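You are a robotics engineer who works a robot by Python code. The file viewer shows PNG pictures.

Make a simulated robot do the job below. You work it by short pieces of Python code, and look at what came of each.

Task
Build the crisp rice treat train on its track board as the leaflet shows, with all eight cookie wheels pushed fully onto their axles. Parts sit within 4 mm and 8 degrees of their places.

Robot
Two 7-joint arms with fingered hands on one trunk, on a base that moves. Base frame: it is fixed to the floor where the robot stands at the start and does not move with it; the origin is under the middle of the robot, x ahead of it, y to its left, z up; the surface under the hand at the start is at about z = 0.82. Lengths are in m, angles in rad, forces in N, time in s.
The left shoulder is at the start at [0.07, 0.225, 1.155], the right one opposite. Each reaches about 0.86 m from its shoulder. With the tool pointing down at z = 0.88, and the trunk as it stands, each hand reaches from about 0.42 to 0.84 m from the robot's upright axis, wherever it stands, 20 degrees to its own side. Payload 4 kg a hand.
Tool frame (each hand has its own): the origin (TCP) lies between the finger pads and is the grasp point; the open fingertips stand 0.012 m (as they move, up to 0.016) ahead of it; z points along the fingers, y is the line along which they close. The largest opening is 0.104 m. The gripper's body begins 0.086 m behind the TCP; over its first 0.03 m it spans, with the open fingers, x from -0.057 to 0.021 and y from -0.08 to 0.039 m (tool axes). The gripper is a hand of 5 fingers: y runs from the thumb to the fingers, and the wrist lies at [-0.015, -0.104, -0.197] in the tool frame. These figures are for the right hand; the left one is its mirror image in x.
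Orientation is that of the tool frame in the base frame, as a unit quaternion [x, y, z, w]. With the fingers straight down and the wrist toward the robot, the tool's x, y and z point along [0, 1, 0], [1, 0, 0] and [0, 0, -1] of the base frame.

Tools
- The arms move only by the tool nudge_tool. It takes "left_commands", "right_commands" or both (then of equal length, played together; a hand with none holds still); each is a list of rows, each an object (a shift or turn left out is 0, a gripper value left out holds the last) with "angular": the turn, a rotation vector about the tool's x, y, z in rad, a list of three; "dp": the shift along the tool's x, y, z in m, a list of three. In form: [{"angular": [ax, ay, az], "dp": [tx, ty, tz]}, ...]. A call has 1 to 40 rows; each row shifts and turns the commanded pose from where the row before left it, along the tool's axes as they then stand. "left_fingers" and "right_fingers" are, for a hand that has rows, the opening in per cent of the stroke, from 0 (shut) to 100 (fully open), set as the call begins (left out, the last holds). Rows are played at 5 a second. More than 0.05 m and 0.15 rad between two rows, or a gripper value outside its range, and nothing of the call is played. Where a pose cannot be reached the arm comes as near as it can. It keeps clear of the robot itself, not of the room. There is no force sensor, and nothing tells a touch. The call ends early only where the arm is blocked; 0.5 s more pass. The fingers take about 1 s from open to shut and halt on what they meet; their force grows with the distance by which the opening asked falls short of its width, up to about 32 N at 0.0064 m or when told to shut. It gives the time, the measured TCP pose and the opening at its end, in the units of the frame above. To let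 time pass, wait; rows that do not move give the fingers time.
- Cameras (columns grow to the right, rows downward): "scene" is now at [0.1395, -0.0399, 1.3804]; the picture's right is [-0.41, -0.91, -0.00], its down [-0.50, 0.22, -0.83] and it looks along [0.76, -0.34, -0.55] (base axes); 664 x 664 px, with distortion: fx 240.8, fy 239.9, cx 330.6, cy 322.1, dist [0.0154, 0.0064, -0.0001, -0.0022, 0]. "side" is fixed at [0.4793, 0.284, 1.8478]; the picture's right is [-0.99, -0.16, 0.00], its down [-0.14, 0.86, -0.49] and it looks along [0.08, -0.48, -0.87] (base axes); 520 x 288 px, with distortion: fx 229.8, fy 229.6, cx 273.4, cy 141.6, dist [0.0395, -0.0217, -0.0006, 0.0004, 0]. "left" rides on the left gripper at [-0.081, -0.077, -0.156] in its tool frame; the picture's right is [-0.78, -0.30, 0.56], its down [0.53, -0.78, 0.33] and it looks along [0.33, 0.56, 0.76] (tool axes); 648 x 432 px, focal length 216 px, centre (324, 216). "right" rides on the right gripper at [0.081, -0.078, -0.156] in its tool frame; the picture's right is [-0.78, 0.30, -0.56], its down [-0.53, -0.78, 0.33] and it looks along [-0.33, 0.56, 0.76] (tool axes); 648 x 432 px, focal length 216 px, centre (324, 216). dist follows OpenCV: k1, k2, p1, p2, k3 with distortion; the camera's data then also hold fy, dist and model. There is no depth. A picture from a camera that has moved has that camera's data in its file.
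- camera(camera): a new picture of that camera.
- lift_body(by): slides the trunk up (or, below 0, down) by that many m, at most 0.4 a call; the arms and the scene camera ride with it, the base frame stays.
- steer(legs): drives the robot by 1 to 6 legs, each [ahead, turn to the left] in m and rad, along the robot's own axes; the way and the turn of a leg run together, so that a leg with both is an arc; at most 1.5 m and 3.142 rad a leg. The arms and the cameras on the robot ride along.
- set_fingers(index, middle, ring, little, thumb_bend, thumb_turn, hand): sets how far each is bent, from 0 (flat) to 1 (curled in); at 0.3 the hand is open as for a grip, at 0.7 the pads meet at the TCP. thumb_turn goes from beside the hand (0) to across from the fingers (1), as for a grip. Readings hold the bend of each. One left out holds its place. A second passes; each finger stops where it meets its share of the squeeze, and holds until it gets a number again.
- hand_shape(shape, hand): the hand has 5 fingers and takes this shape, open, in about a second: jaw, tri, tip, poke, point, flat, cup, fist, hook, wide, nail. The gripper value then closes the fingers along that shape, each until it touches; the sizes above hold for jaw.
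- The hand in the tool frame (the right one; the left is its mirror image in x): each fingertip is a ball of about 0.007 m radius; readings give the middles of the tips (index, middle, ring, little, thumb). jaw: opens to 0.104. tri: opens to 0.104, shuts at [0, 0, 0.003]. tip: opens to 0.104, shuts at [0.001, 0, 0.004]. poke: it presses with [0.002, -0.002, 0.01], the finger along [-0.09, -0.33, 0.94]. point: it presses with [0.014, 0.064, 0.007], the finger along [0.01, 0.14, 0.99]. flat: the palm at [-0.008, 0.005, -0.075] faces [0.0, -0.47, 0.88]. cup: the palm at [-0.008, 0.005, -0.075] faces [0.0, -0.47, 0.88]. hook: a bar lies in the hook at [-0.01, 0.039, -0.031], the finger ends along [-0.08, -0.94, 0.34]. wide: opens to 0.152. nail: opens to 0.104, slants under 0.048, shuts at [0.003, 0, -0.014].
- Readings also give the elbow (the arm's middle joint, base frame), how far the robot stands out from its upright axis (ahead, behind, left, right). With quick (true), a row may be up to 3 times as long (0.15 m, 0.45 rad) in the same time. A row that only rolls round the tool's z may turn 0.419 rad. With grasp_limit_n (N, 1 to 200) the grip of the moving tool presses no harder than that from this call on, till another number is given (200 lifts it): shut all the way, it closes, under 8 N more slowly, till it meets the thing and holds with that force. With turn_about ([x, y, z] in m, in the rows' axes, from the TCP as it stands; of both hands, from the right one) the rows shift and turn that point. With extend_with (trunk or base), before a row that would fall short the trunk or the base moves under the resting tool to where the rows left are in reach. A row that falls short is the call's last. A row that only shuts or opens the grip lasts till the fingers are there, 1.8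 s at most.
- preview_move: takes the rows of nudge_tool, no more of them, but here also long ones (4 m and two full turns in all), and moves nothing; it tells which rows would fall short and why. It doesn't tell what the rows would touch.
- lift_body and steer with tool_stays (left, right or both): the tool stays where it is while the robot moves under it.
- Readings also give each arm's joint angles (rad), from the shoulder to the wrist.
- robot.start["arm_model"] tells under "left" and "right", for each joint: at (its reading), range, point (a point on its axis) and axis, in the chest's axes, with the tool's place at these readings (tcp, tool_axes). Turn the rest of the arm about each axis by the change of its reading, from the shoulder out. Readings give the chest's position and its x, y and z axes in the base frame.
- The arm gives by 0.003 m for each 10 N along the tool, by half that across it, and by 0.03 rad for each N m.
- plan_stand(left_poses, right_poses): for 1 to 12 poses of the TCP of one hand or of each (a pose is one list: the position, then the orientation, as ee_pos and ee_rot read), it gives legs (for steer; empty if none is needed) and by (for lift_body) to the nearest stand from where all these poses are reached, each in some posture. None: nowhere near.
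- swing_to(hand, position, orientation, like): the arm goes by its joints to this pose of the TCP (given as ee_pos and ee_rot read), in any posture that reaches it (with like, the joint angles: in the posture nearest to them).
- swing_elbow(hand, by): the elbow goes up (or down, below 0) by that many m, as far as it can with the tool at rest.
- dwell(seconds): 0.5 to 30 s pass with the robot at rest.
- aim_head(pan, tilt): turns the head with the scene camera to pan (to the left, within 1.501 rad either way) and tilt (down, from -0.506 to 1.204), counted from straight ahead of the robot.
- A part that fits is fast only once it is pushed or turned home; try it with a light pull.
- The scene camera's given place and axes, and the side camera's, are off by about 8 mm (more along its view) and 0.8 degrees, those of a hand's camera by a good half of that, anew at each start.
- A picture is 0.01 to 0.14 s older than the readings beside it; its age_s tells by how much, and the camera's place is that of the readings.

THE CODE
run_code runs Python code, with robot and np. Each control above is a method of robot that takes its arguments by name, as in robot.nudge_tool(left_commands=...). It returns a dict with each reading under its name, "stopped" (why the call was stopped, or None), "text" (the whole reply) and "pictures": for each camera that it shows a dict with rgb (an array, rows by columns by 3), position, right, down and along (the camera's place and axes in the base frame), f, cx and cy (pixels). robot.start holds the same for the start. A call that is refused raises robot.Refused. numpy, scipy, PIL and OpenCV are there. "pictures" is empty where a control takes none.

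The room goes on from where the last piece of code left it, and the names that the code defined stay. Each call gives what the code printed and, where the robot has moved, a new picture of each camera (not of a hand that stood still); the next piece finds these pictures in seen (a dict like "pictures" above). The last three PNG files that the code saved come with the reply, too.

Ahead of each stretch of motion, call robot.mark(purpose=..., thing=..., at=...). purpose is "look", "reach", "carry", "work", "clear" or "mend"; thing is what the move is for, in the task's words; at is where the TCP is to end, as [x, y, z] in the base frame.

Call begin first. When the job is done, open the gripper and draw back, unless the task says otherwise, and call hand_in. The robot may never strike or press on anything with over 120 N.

Request:
begin()

```text
The code runs in /workdir/runs/start0.
clock: 0.0
left_ee_pos: [0.6096, -0.0317, 1.1193]
left_ee_rot: [0.707, 0.707, 0.001, 0.0]
left_width: 0.1033
left_shape: jaw
left_bend: [0.3, 0.3, 0.3, 0.3, 0.3, 0.97]
left_fingertips: [[-0.0059, 0.0578, 0.0028], [0.0109, 0.0585, 0.0036], [0.0267, 0.0605, 0.0005], [0.0432, 0.0569, -0.019], [-0.0007, -0.0594, 0.0019]]
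left_joint angles: [1.52, 0.045, -0.958, 1.358, 0.733, -1.847, 0.962]
left_elbow: [0.4003, 0.223, 1.1499]
right_ee_pos: [0.3545, -0.4014, 1.0634]
right_ee_rot: [0.707, 0.707, -0.001, 0.001]
right_width: 0.1034
right_shape: jaw
right_bend: [0.3, 0.3, 0.3, 0.3, 0.3, 0.97]
right_fingertips: [[0.006, 0.0574, 0.0027], [-0.0107, 0.0594, 0.0047], [-0.0279, 0.0592, -0.0001], [-0.043, 0.0569, -0.0188], [-0.0004, -0.0586, 0.0025]]
right_joint angles: [0.614, 2.353, -0.62, 2.356, 1.894, -0.632, 0.37]
right_elbow: [-0.0445, -0.4667, 1.3504]
trunk travel left (down, up): [-0.65, 0.29]
robot x, y, heading: [-0.0039, -0.0007, -0.001]
stands out: [0.686, 0.27, 0.308, 0.543]
chest position: [0.0002, 0.0001, 1.155]
chest axes: [[1.0, 0.0, -0.0002], [0.0, 1.0, 0.0002], [0.0002, -0.0002, 1.0]]
head pan, tilt: [-0.419, 0.583]
at 0 s; pictures: scene, right, left, side
```

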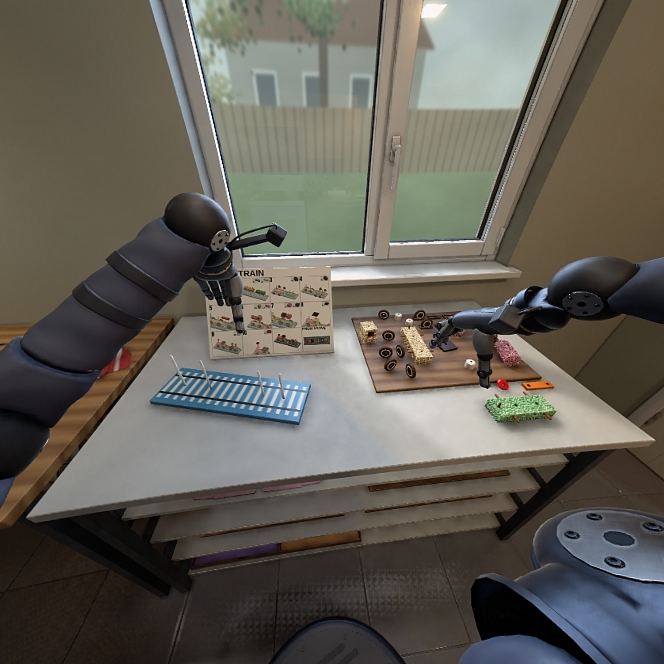

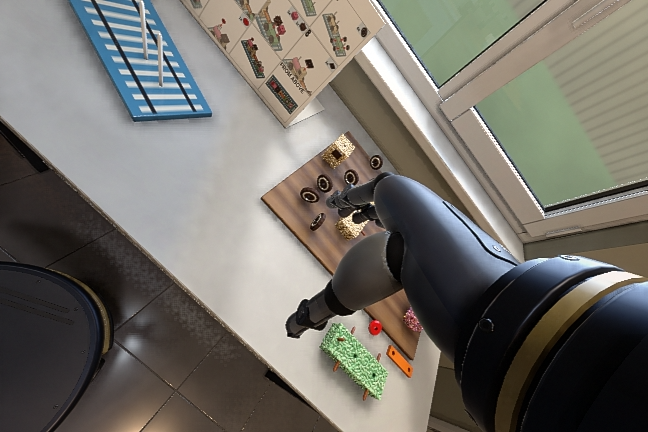

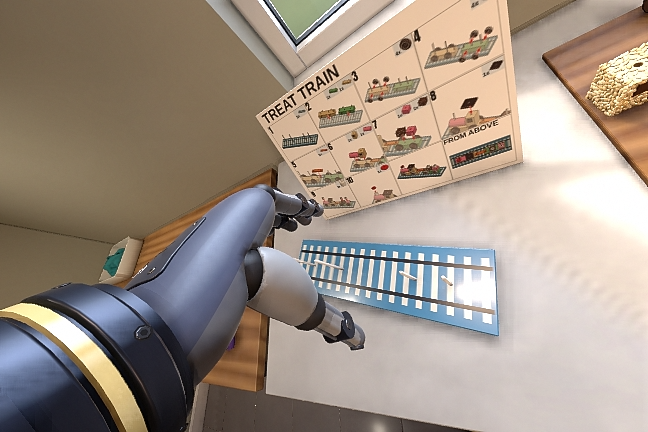

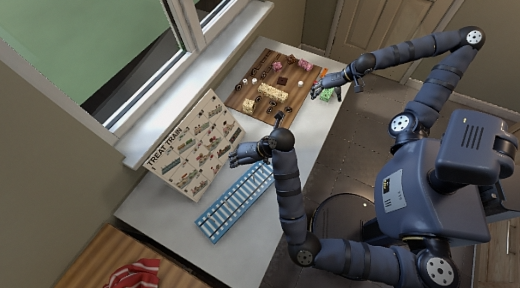

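```python
import cv2, os, json
from PIL import Image
print(os.getcwd())
print(robot.start.keys())
P=robot.start['pictures']
for k,v in P.items():
    print(k,{a:(b if a!='rgb' else b.shape) for a,b in v.items()})
def crop(pic,x0,y0,x1,y1,s,name):
    im=pic['rgb'] if isinstance(pic,dict) else pic
    c=im[y0:y1,x0:x1]
    c=cv2.resize(c,None,fx=s,fy=s,interpolation=cv2.INTER_CUBIC)
    Image.fromarray(c).save(name)
crop(P['left'],250,0,530,230,5,'a.png')
crop(P['scene'],195,255,345,370,8,'b.png')
crop(P['scene'],340,295,570,435,6,'c.png')
print(robot.start['arm_model'])
```

```text
/workdir/runs/start0
dict_keys(['stopped', 'text', 'clock', 'left_ee_pos', 'left_ee_rot', 'left_width', 'left_shape', 'left_bend', 'left_fingertips', 'left_joint angles', 'left_elbow', 'right_ee_pos', 'right_ee_rot', 'right_width', 'right_shape', 'right_bend', 'right_fingertips', 'right_joint angles', 'right_elbow', 'trunk travel left (down, up)', 'robot x, y, heading', 'stands out', 'chest position', 'chest axes', 'head pan, tilt', 'pictures', 'arm_model'])
scene {'position': array([ 0.1395, -0.0399,  1.3804]), 'right': array([-4.061e-01, -9.138e-01, -1.000e-04]), 'down': array([-0.5033,  0.2238, -0.8346]), 'along': array([ 0.7627, -0.3389, -0.5508]), 'f': 240.8, 'cx': 330.6, 'cy': 322.1, 'fy': 239.9, 'dist': array([ 0.0154,  0.0064, -0.0001, -0.0022,  0.    ]), 'model': 'radial', 'age_s': 0.034, 'rgb': (664, 664, 3)}
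right {'position': array([ 0.2747, -0.3211,  1.2191]), 'right': array([ 0.2978, -0.7752,  0.5571]), 'down': array([-0.7774, -0.5356, -0.3299]), 'along': array([ 0.5541, -0.3348, -0.7621]), 'f': 216.1, 'cx': 324.0, 'cy': 216.0, 'age_s': 0.024, 'rgb': (432, 648, 3)}
left {'position': array([ 0.5333, -0.1138,  1.2754]), 'right': array([-0.2965, -0.7762, -0.5564]), 'down': array([-0.7773,  0.5346, -0.3316]), 'along': array([ 0.5549,  0.3341, -0.7618]), 'f': 216.1, 'cx': 324.0, 'cy': 216.0, 'age_s': 0.023, 'rgb': (432, 648, 3)}
side {'position': array([0.4793, 0.284 , 1.8478]), 'right': array([-0.987 , -0.1608,  0.    ]), 'down': array([-0.1401,  0.86  , -0.4907]), 'along': array([ 0.0789, -0.4843, -0.8713]), 'f': 229.8, 'cx': 273.4, 'cy': 141.6, 'fy': 229.6, 'dist': array([ 0.0395, -0.0217, -0.0006,  0.0004,  0.    ]), 'model': 'radial', 'age_s': 0.089, 'rgb': (288, 520, 3)}
{'left': {'at': [1.52018, 0.04538, -0.95801, 1.35752, 0.73374, -1.84673, 0.9615], 'range': [[-1.15192, 2.96706], [-0.40143, 2.56563], [-2.56563, 2.56563], [0.03491, 2.51327], [-2.86234, 2.86234], [-2.00713, 2.00713], [-3.00197, 3.00197]], 'point': [[0.0698, 0.1552, 0.0001], [0.0698, 0.2252, 0.0], [0.1686, 0.2297, -0.005], [0.4004, 0.2238, -0.0051], [0.447, 0.1499, 0.0459], [0.5051, -0.0164, 0.1617], [0.5382, -0.0164, 0.1177]], 'axis': [[0.0, -1.0, 0.0002], [0.0505, 0.0002, 0.9987], [-0.9977, -0.0454, 0.0504], [-0.0152, -0.5747, -0.8182], [-0.2758, 0.789, -0.5491], [-0.6549, -0.5724, -0.4935], [-0.6019, 0.0001, 0.7986]], 'slides': [False, False, False, False, False, False, False], 'tcp': [0.6096, -0.0314, -0.0356], 'tool_axes': [[0.0, 1.0, -0.0001], [1.0, 0.0, 0.0001], [0.0001, -0.0001, -1.0]]}, 'right': {'at': [0.6147, 2.35183, -0.62012, 2.35654, 1.89421, -0.63146, 0.36966], 'range': [[-1.15192, 2.96706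], [-0.40143, 2.56563], [-2.56563, 2.56563], [0.03491, 2.51327], [-2.86234, 2.86234], [-2.00713, 2.00713], [-3.00197, 3.00197]], 'point': [[0.0698, -0.1548, 0.0001], [0.0698, -0.2248, 0.0001], [0.0296, -0.2951, 0.0571], [-0.0461, -0.4673, 0.1926], [0.0527, -0.462, 0.1715], [0.2478, -0.4171, 0.1054], [0.2809, -0.4171, 0.0615]], 'axis': [[0.0, -1.0, 0.0002], [-0.8169, -0.0001, -0.5768], [-0.4061, -0.7101, 0.5752], [0.1414, 0.5731, 0.8072], [0.9254, 0.2131, -0.3134], [0.2884, -0.9324, 0.2177], [0.6019, -0.0003, -0.7986]], 'slides': [False, False, False, False, False, False, False], 'tcp': [0.3522, -0.4021, -0.0918], 'tool_axes': [[0.0001, 1.0, -0.0003], [1.0, -0.0001, 0.0001], [0.0001, -0.0003, -1.0]]}}
at 0 s; pictures: a.png, b.png, c.png
```

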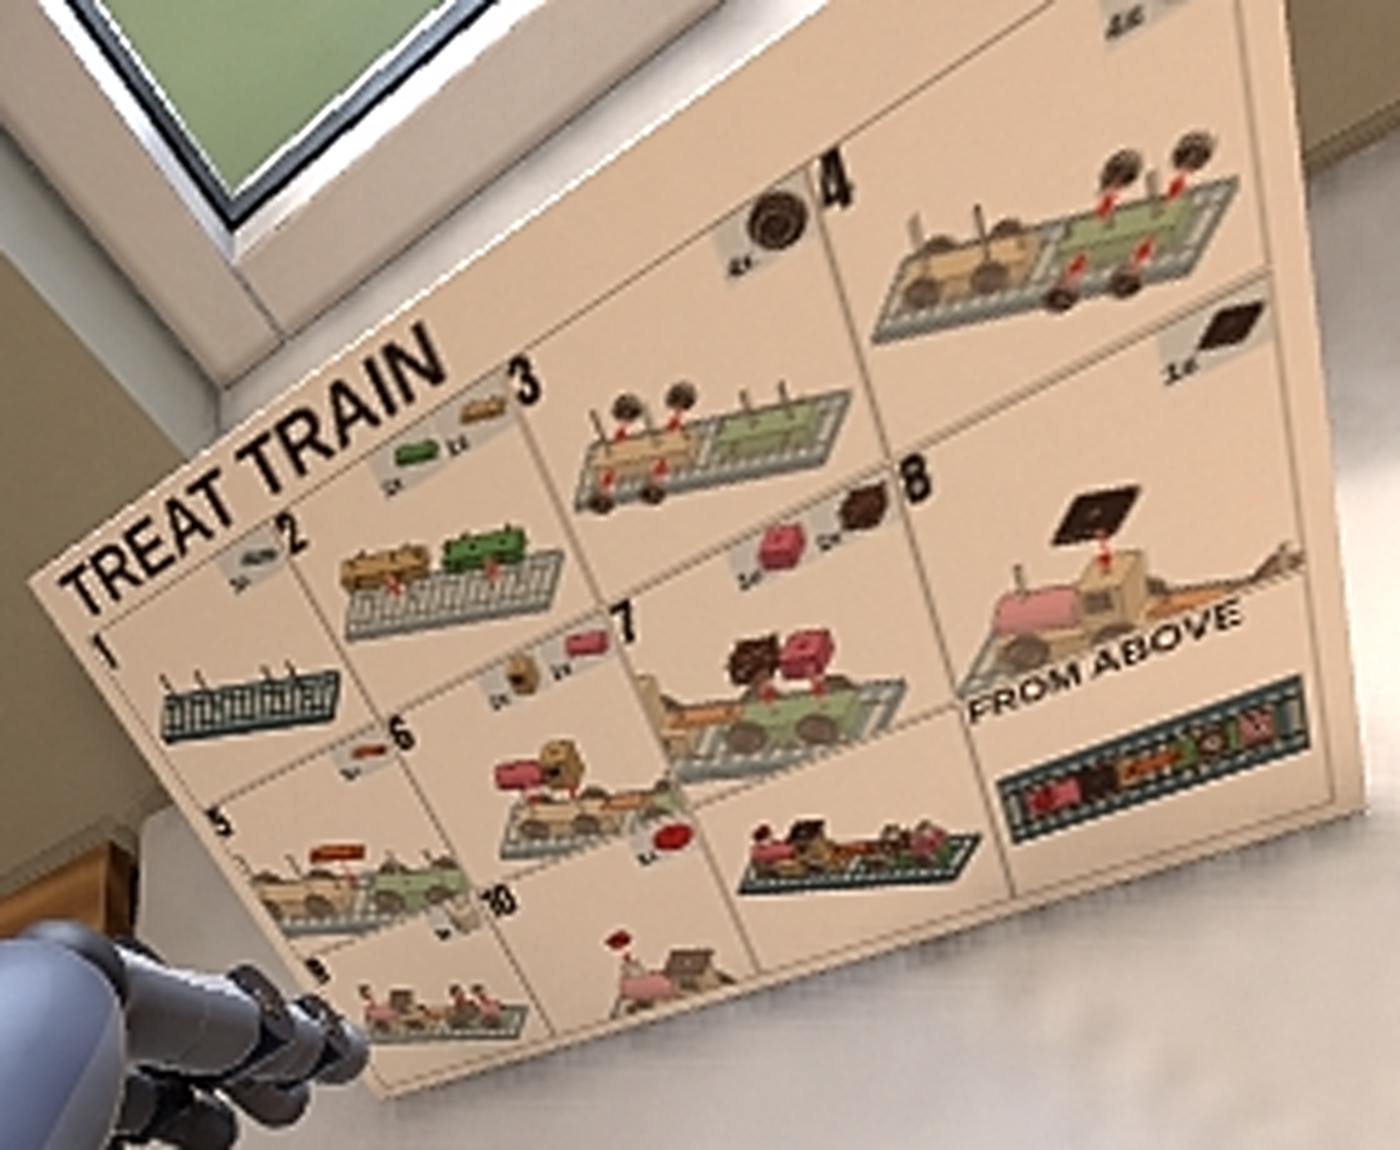

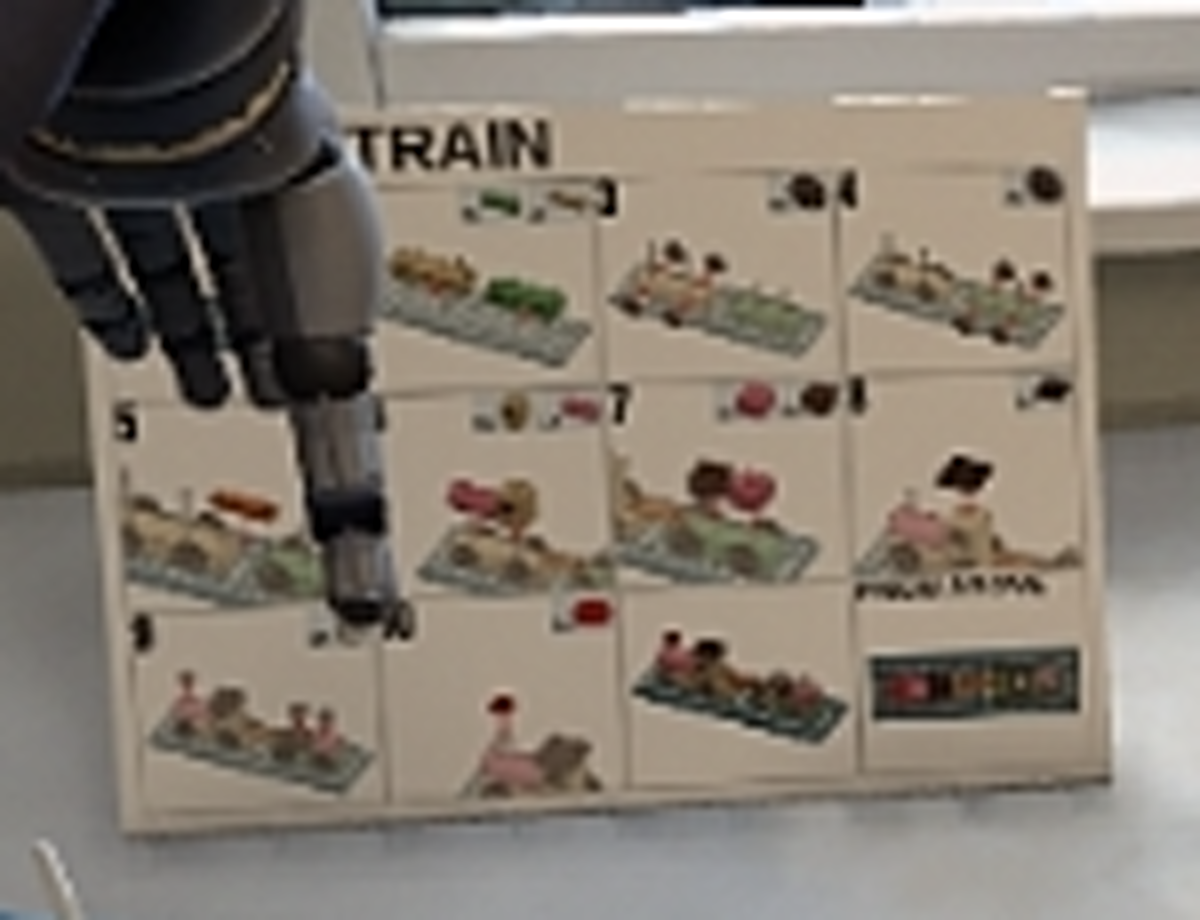

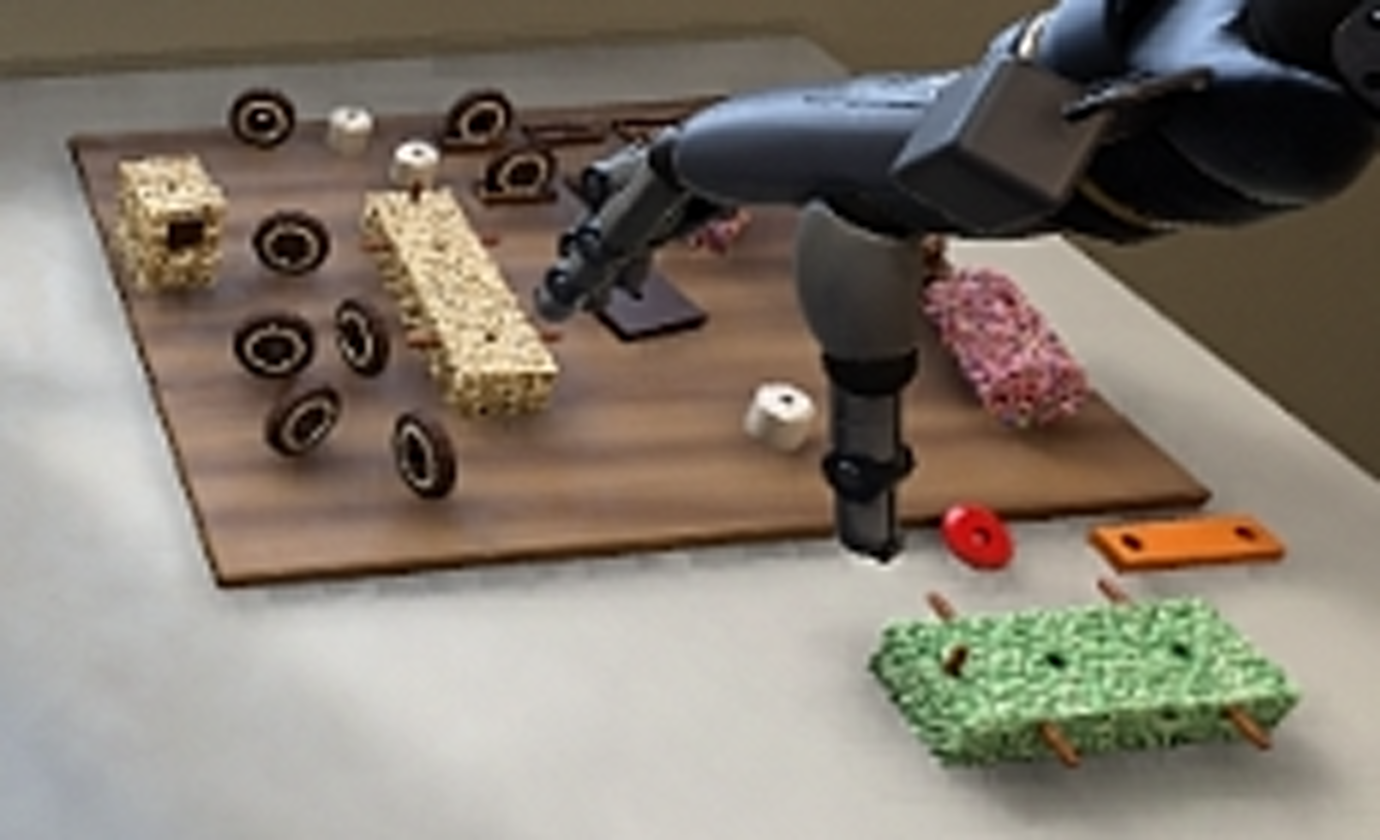

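```python
crop(P['right'],250,115,440,415,5,'a.png')
crop(P['side'],135,35,355,250,6,'b.png')
crop(P['left'],285,225,515,345,6,'c.png')
```

```text
at 0 s; pictures: a.png, b.png, c.png
```

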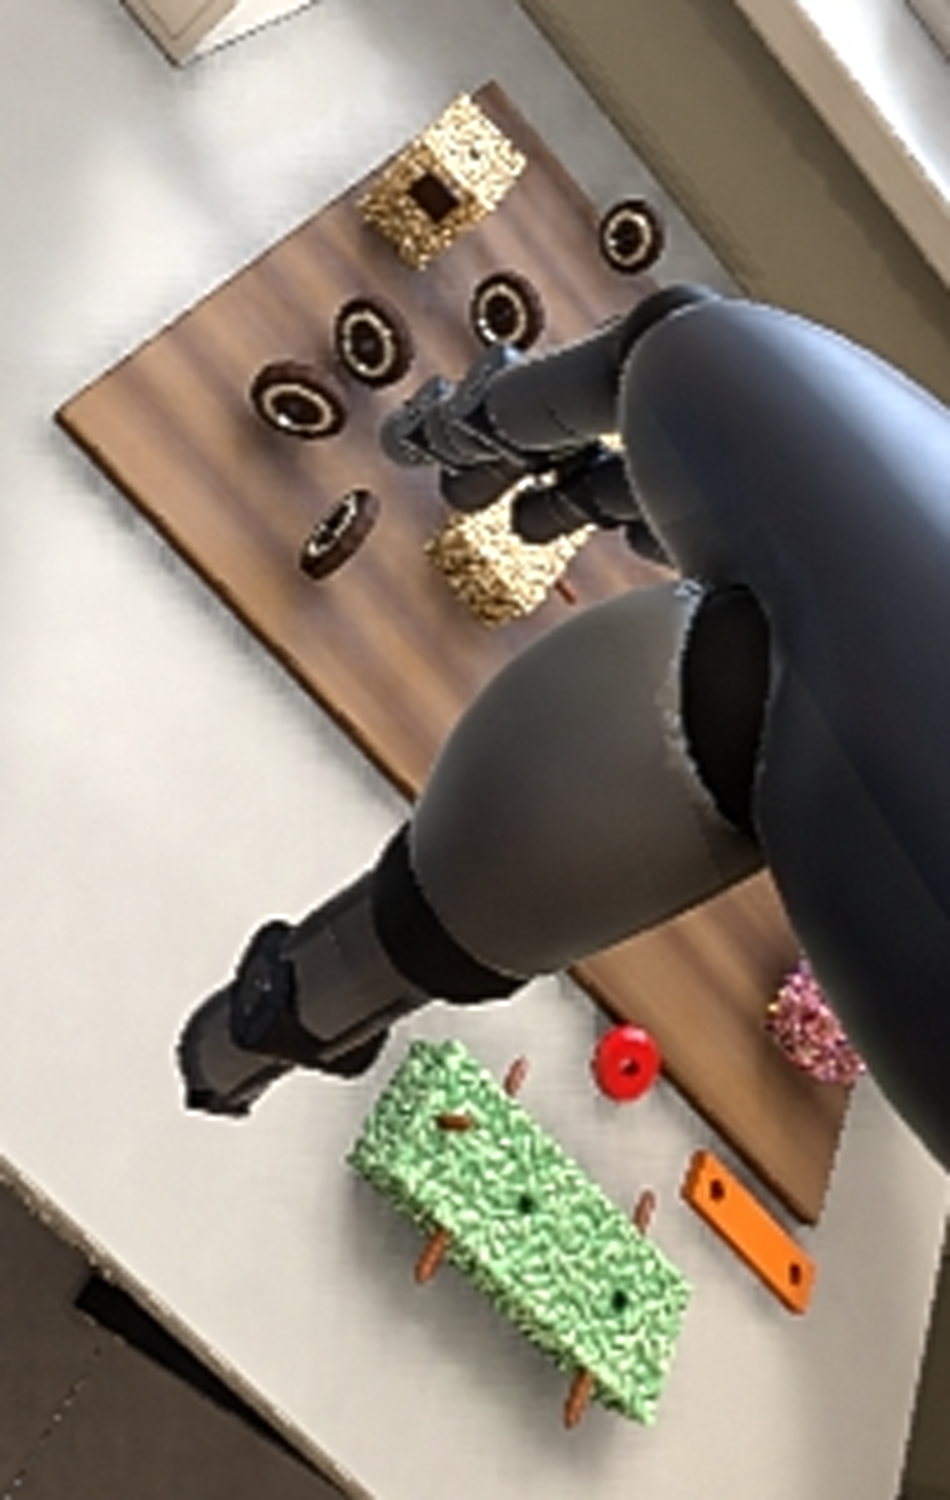

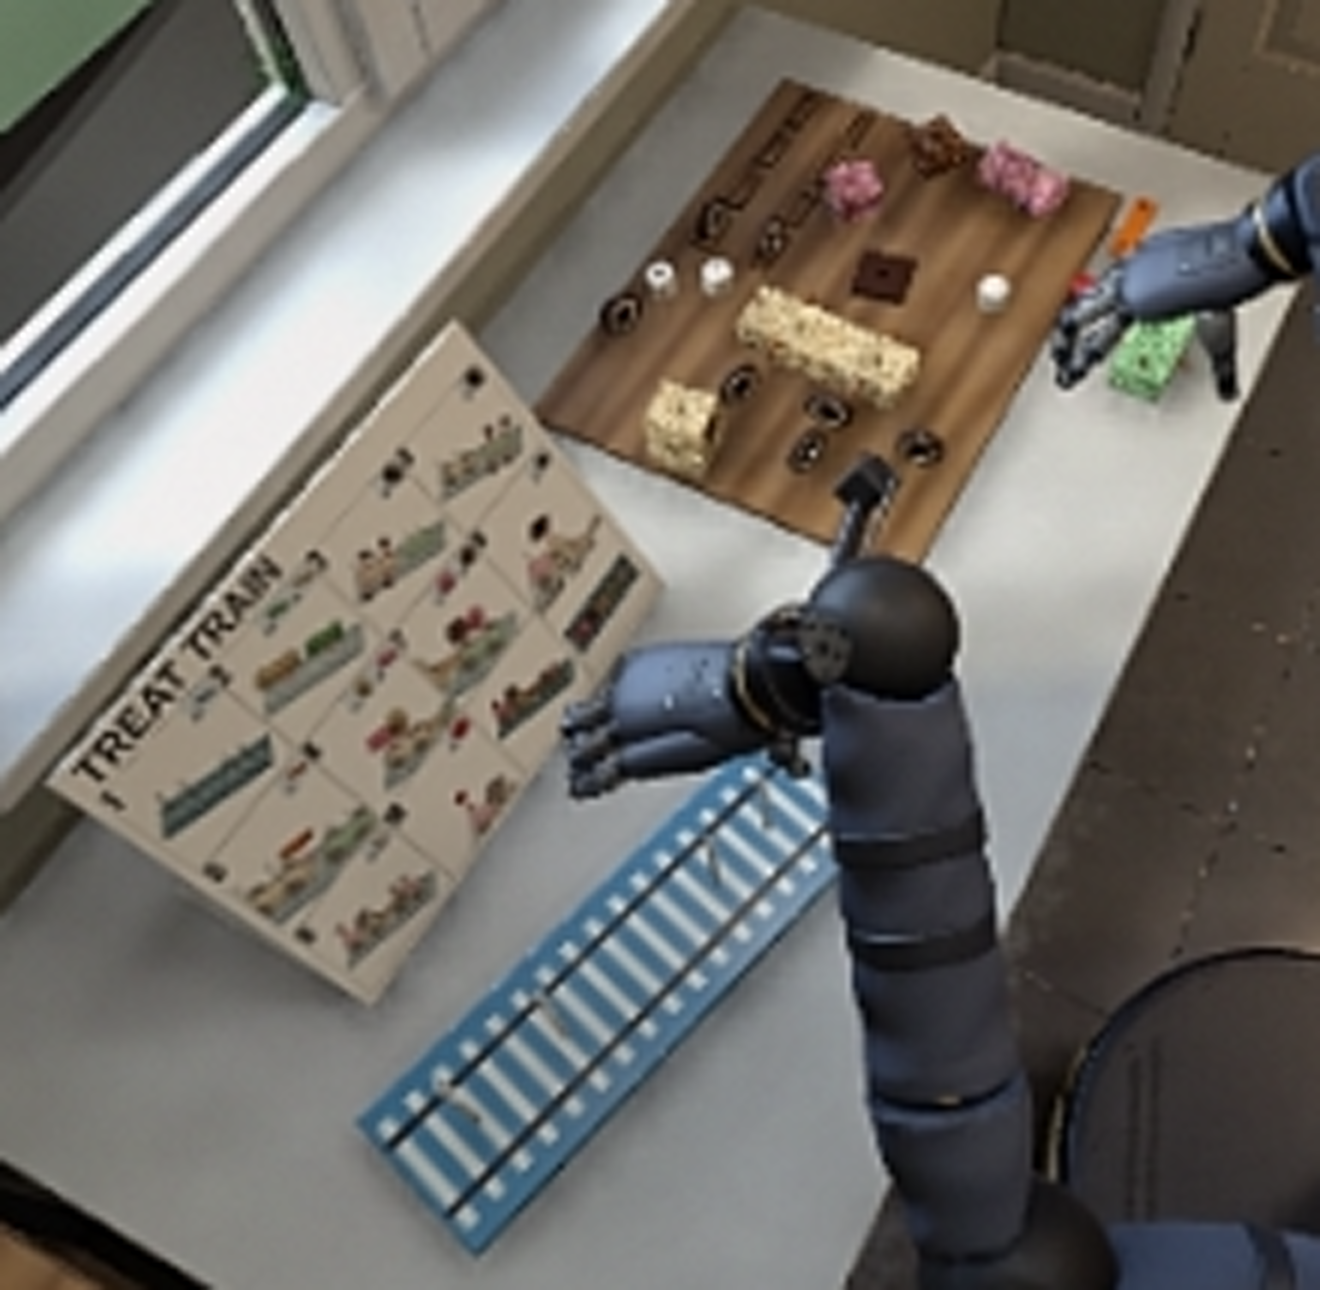

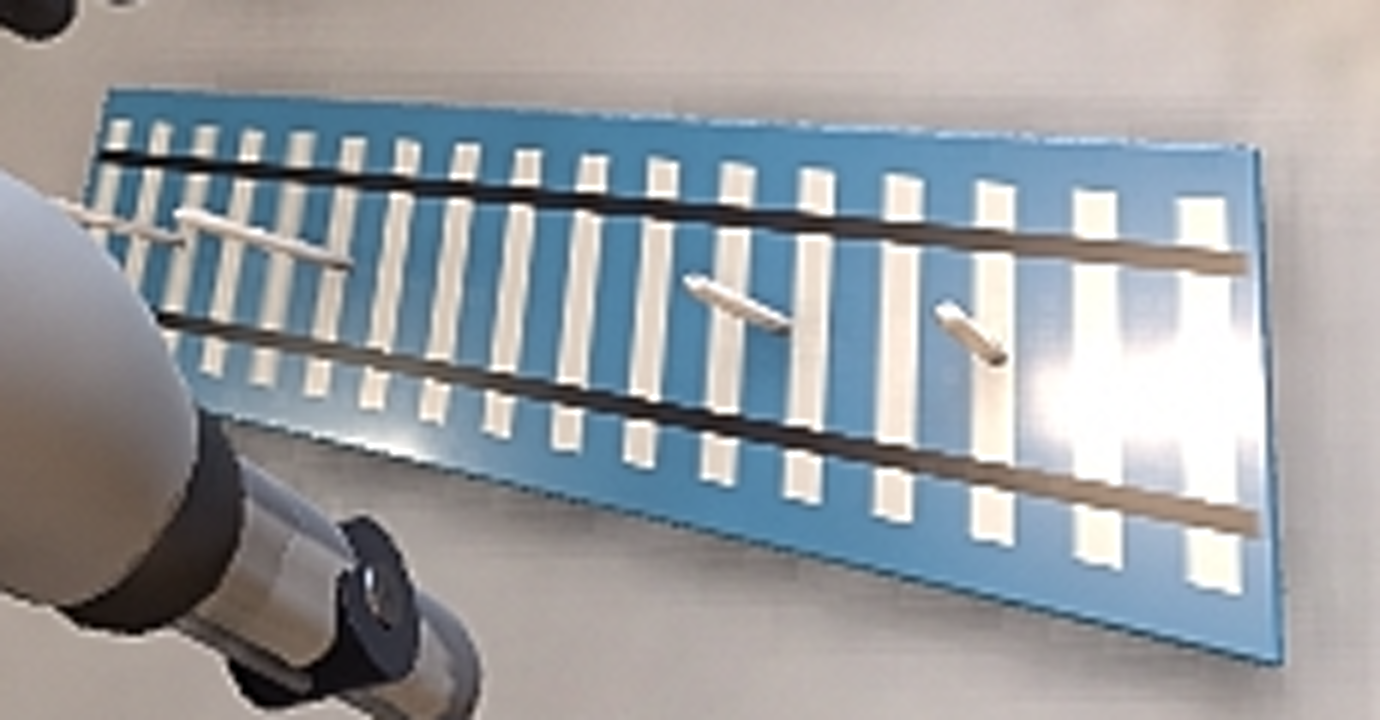

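```python
from scipy.spatial.transform import Rotation as Rot
from scipy.optimize import least_squares
def camR(p):
    R=np.stack([p['right'],p['down'],p['along']],1).astype(float)
    U,_,V=np.linalg.svd(R); return U@V
def Kd(p):
    K=np.array([[p['f'],0,p['cx']],[0,p.get('fy',p['f']),p['cy']],[0,0,1.]])
    return K,np.array(p.get('dist',np.zeros(5)),float)
def proj(p,X):
    X=np.atleast_2d(np.array(X,float)); R=camR(p); K,d=Kd(p)
    c=(X-p['position'])@R
    x=c[:,0]/c[:,2]; y=c[:,1]/c[:,2]; r2=x*x+y*y
    k=1+d[0]*r2+d[1]*r2**2+d[4]*r2**3
    xd=x*k+2*d[2]*x*y+d[3]*(r2+2*x*x); yd=y*k+d[2]*(r2+2*y*y)+2*d[3]*x*y
    return np.stack([K[0,0]*xd+K[0,2],K[1,1]*yd+K[1,2]],1)
def ray(p,uv):
    K,d=Kd(p)
    n=cv2.undistortPoints(np.array(uv,float).reshape(-1,1,2),K,d).reshape(-1,2)
    r=np.c_[n,np.ones(len(n))]@camR(p).T
    return r/np.linalg.norm(r,axis=1,keepdims=True)
def onz(p,uv,z):
    r=ray(p,uv); t=(z-p['position'][2])/r[:,2]
    return (p['position']+r*t[:,None]).squeeze()
def tri(obs):
    A=np.zeros((3,3));b=np.zeros(3)
    for p,uv in obs:
        r=ray(p,uv)[0]; M=np.eye(3)-np.outer(r,r); A+=M; b+=M@p['position']
    X=np.linalg.solve(A,b)
    return X,[np.round(proj(p,X)[0]-uv,2) for p,uv in obs]
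def rect(p,O,ex,ey,W,H,res):
    # image with top-left O, ex along cols, ey along rows
    u,v=np.meshgrid(np.arange(int(W/res))*res,np.arange(int(H/res))*res)
    X=np.array(O)+u[...,None]*np.array(ex)+v[...,None]*np.array(ey)
    uv=proj(p,X.reshape(-1,3)).reshape(*u.shape,2).astype(np.float32)
    return cv2.remap(p['rgb'],uv[...,0],uv[...,1],cv2.INTER_CUBIC)
def top(p,x0,x1,y0,y1,z,res,grid=0.05):
    im=rect(p,[x1,y1,z],[0,-1,0],[-1,0,0],y1-y0,x1-x0,res).copy()
    if grid:
        for x in np.arange(np.ceil(x0/grid)*grid,x1,grid):
            r=int(round((x1-x)/res)); cv2.line(im,(0,r),(12,r),(255,0,0),1); cv2.putText(im,'%.2f'%x,(14,r+4),0,0.4,(255,0,0),1)
            for y in np.arange(np.ceil(y0/grid)*grid,y1,grid):
                c=int(round((y1-y)/res)); cv2.drawMarker(im,(c,r),(255,0,0),cv2.MARKER_CROSS,5,1)
        for y in np.arange(np.ceil(y0/grid)*grid,y1,grid):
            c=int(round((y1-y)/res)); cv2.putText(im,'%.2f'%y,(c-16,12),0,0.4,(255,0,0),1)
    return im
def save(im,n): Image.fromarray(im).save(n)
save(top(P['scene'],0.15,0.95,-0.9,0.4,0.825,0.001),'a.png')
save(top(P['side'],0.15,0.95,-0.9,0.4,0.825,0.001),'b.png')
# leaflet
src=np.float32([[256,115.5],[498,-30],[522.5,162],[326.5,219.5]])
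s=P['left']
a=top(P['right'],0.15,0.95,-0.9,0.4,0.825,0.001);b=top(P['left'],0.15,0.95,-0.9,0.4,0.825,0.001)
save(np.vstack([a,b]),'c.png')
```

```text
at 0 s; pictures: a.png, b.png, c.png
```

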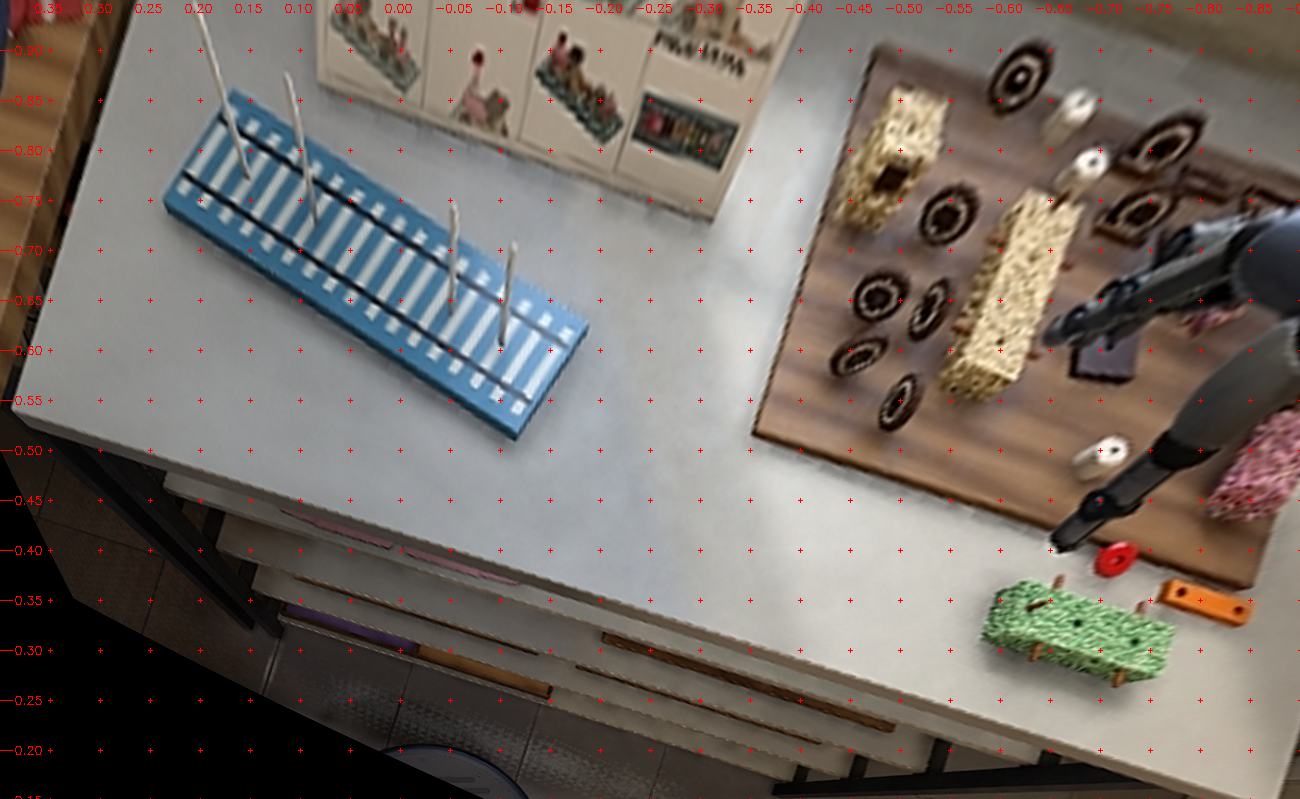

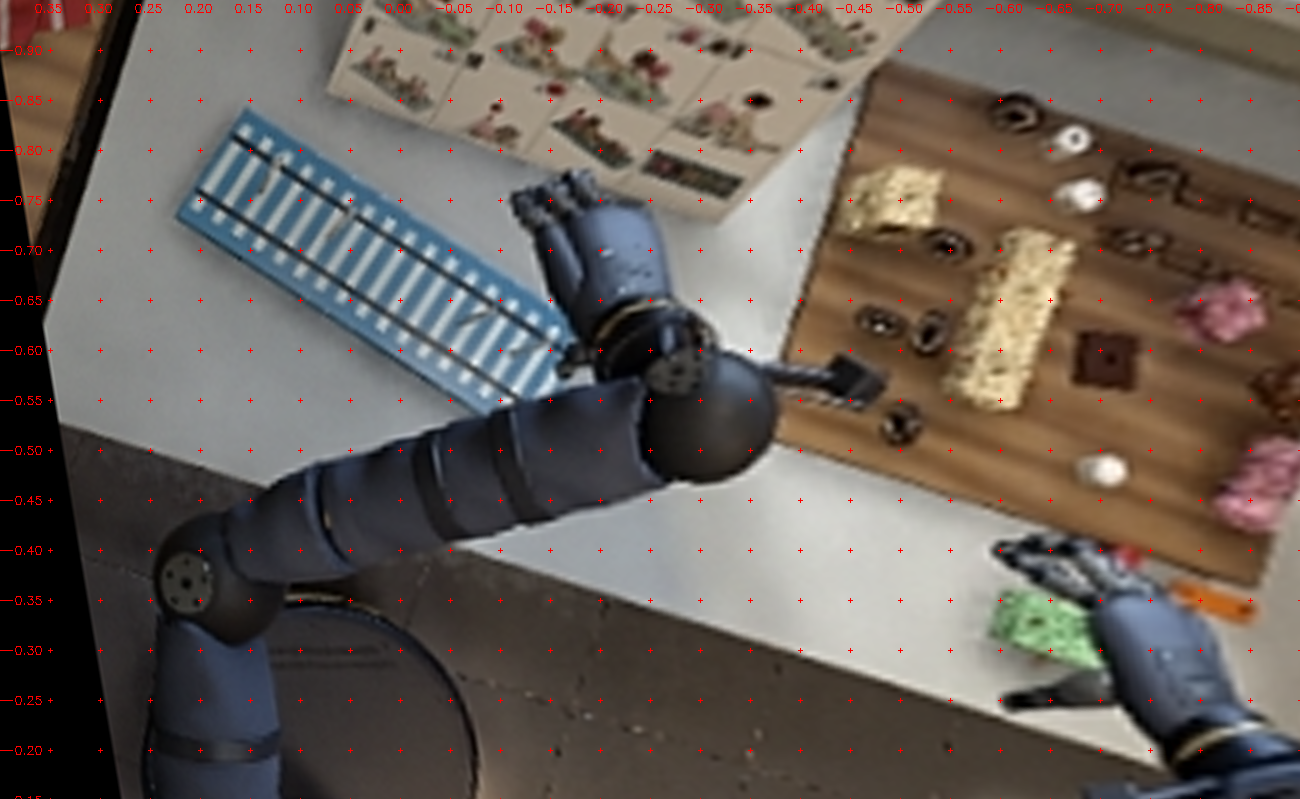

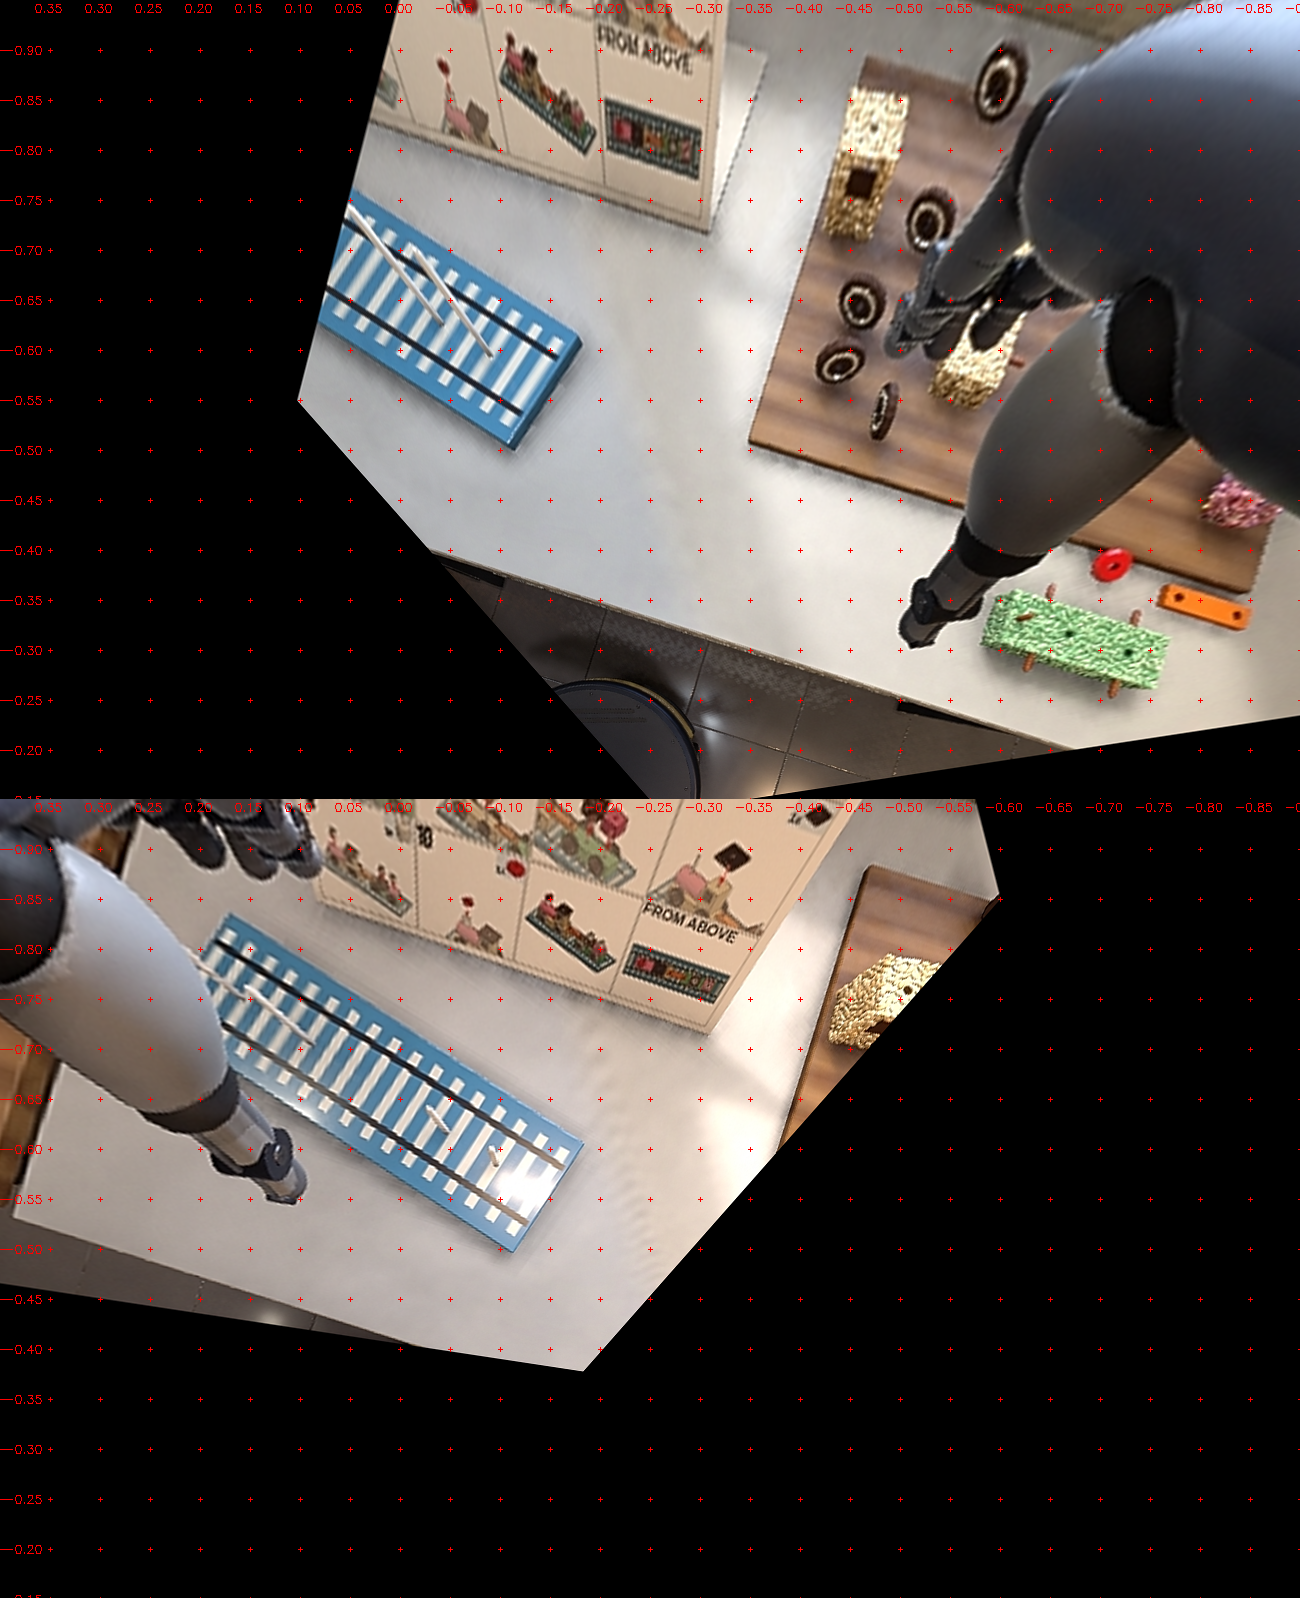

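```python
np.set_printoptions(precision=4,suppress=True,linewidth=160)
# leaflet corners by triangulation
BL,_=tri([(P['left'],[326.5,219.5]),(P['scene'],[210.4,359.2]),(P['side'],[197,202])]);print(BL,_)
BR,_=tri([(P['left'],[522.8,162.3]),(P['scene'],[334,352.5]),(P['side'],[245.5,132.5]),(P['right'],[285.5,127.5])]);print(BR,_)
TL,_=tri([(P['left'],[255.2,115.5]),(P['side'],[143,165])]);print(TL,_)
TR,_=tri([(P['scene'],[330.5,266.3]),(P['side'],[210.5,88]),(P['right'],[386,24])]);print(TR,_)
ex=(BR-BL);W=np.linalg.norm(ex);ex/=W; ey=(BL+BR-TL-TR)/2; ey-=ex*(ey@ex); H=np.linalg.norm(ey); ey/=H; print(W,H,ex,ey)
LF=(BL-ey*H,ex,ey,W,H)
save(rect(P['left'],*LF,0.0003),'a.png')
AM=robot.start['arm_model']
def fk(side,q,allj=False):
    m=AM[side]; R=np.eye(3); t=np.zeros(3); pts=[];axs=[]
    for i in range(7):
        a=np.array(m['axis'][i]);a=a/np.linalg.norm(a);p=np.array(m['point'][i])
        pts.append(R@p+t);axs.append(R@a)
        Ri=Rot.from_rotvec(a*(q[i]-m['at'][i])).as_matrix()
        t=R@(p-Ri@p)+t; R=R@Ri
    T=R@np.array(m['tcp'])+t; Rt=R@np.array(m['tool_axes']).T
    return (T,Rt,np.array(pts),np.array(axs)) if allj else (T,Rt)
for s in ['left','right']:
    T,Rt,pts,axs=fk(s,np.zeros(7),True); print(s,T,'\n',Rt,'\n',pts,'\n',axs)
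```

```text
[0.8475 0.0772 0.8356] [array([-1.27, -2.08]), array([0.57, 0.49]), array([0.95, 0.62])]
[ 0.7181 -0.3096  0.8287] [array([-0.84, -3.64]), array([-0.09,  0.84]), array([0.91, 0.66]), array([ 0.68, -0.46])]
[0.9896 0.0329 1.084 ] [array([-0.04, -2.13]), array([0.46, 1.04])]
[ 0.8614 -0.3591  1.0855] [array([-0.36,  0.63]), array([0.07, 0.25]), array([ 1.78, -0.55])]
0.40798668188310505 0.29391534322822876 [-0.3173 -0.9482 -0.0168] [-0.4801  0.1759 -0.8594]
left [ 0.0347  0.2101 -0.8604] 
 [[ 0.0001  0.7988 -0.6017]
 [ 1.     -0.0001 -0.    ]
 [-0.0001 -0.6017 -0.7988]] 
 [[ 0.0698  0.1552  0.0001]
 [ 0.0697  0.2252  0.0001]
 [ 0.0697  0.2252 -0.0989]
 [ 0.0898  0.2252 -0.3299]
 [ 0.0698  0.2251 -0.4291]
 [ 0.0699  0.2251 -0.6399]
 [ 0.0699  0.2251 -0.695 ]] 
 [[ 0.     -1.      0.0002]
 [ 1.      0.      0.0001]
 [-0.0002  0.0002  1.    ]
 [-0.     -1.      0.0002]
 [-0.0002  0.0001  1.    ]
 [-0.     -1.      0.0001]
 [-0.0002  0.0001  1.    ]]
right [ 0.0346 -0.21   -0.8602] 
 [[ 0.      0.7987 -0.6017]
 [ 1.     -0.0002 -0.0002]
 [-0.0003 -0.6017 -0.7987]] 
 [[ 0.0698 -0.1548  0.0001]
 [ 0.0698 -0.2248  0.0001]
 [ 0.0698 -0.2248 -0.0989]
 [ 0.0899 -0.2249 -0.3299]
 [ 0.0699 -0.2249 -0.4291]
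 [ 0.0699 -0.225  -0.6399]
 [ 0.0699 -0.225  -0.6949]] 
 [[ 0.     -1.      0.0002]
 [-1.      0.     -0.0001]
 [ 0.0001 -0.0002 -1.    ]
 [ 0.     -1.      0.0002]
 [ 0.0001 -0.0002 -1.    ]
 [-0.0001 -1.      0.0003]
 [ 0.0002 -0.0003 -1.    ]]
at 0 s; pictures: a.png
```

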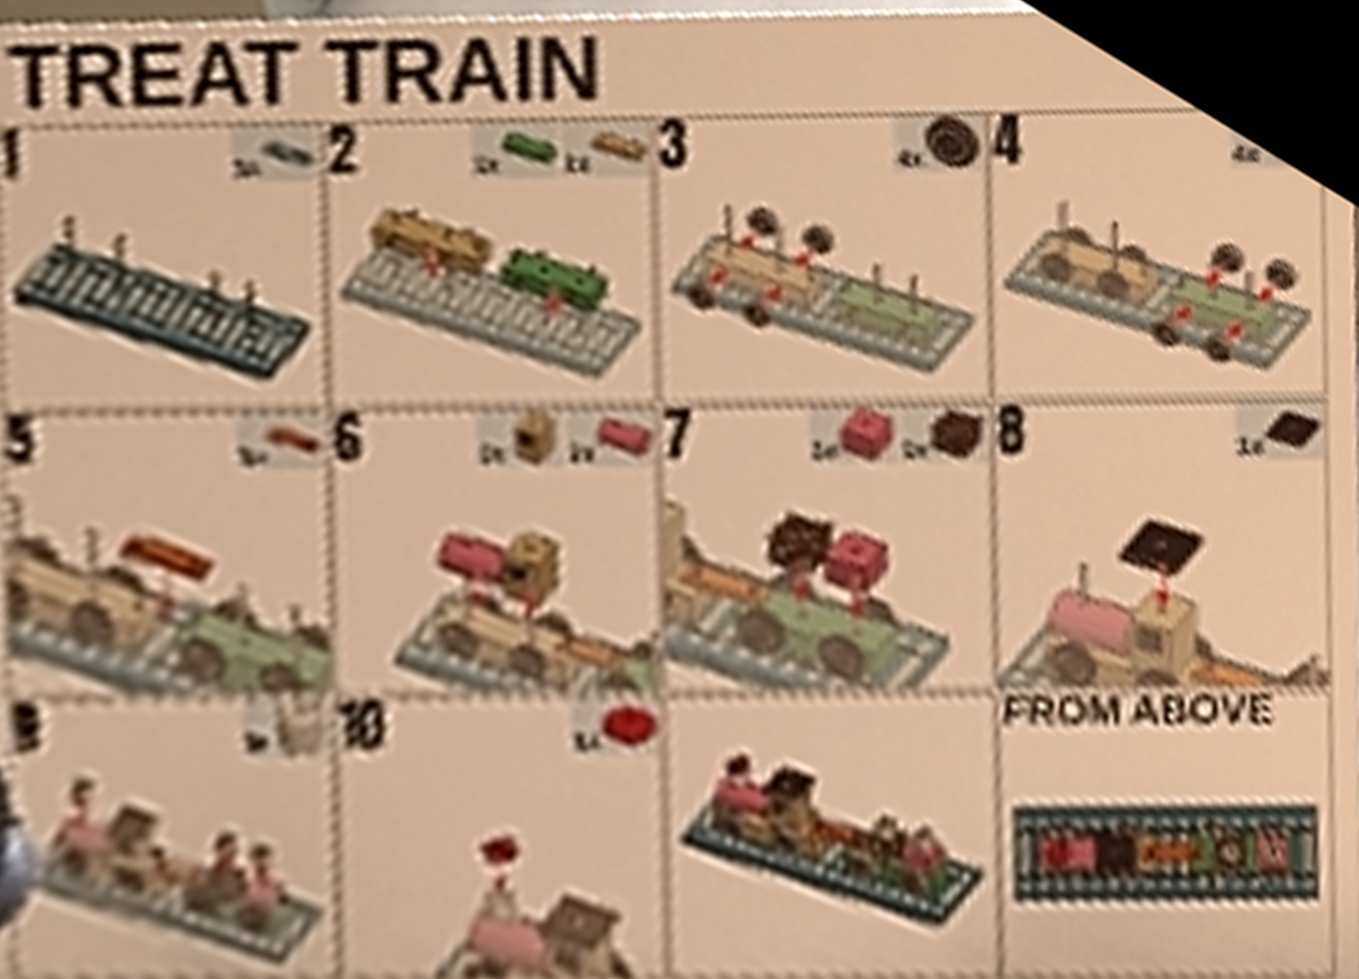

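```python
def zoom(pic,x0,y0,x1,y1,s,step=10,marks=None,gain=1.0,gamma=1.0):
    im=pic['rgb'] if isinstance(pic,dict) else pic
    M=np.float32([[s,0,-x0*s],[0,s,-y0*s]])
    c=cv2.warpAffine(im,M,(int((x1-x0)*s),int((y1-y0)*s)),flags=cv2.INTER_CUBIC)
    if gain!=1 or gamma!=1: c=np.clip(255*(gain*c/255.)**gamma,0,255).astype(np.uint8)
    c=c.copy()
    if step:
        for x in range(int(np.ceil(x0/step))*step,int(x1),step):
            X=int(round((x-x0)*s)); cv2.line(c,(X,0),(X,6),(255,255,0),1); cv2.putText(c,str(x),(X-12,18),0,0.4,(255,255,0),1)
            for y in range(int(np.ceil(y0/step))*step,int(y1),step):
                cv2.circle(c,(X,int(round((y-y0)*s))),1,(255,255,0),-1)
        for y in range(int(np.ceil(y0/step))*step,int(y1),step):
            Y=int(round((y-y0)*s)); cv2.line(c,(0,Y),(6,Y),(255,255,0),1); cv2.putText(c,str(y),(8,Y+4),0,0.4,(255,255,0),1)
    if marks is not None:
        for u,v in np.atleast_2d(marks):
            if np.isfinite(u) and abs(u)<1e4 and abs(v)<1e4: cv2.drawMarker(c,(int(round((u-x0)*s)),int(round((v-y0)*s))),(0,255,255),cv2.MARKER_CROSS,9,1)
    return c
save(zoom(P['scene'],145,345,320,430,8),'a.png')
save(zoom(P['right'],60,0,220,130,8),'b.png')
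save(zoom(P['left'],285,230,510,340,6),'c.png')
```

```text
at 0 s; pictures: a.png, b.png, c.png
```

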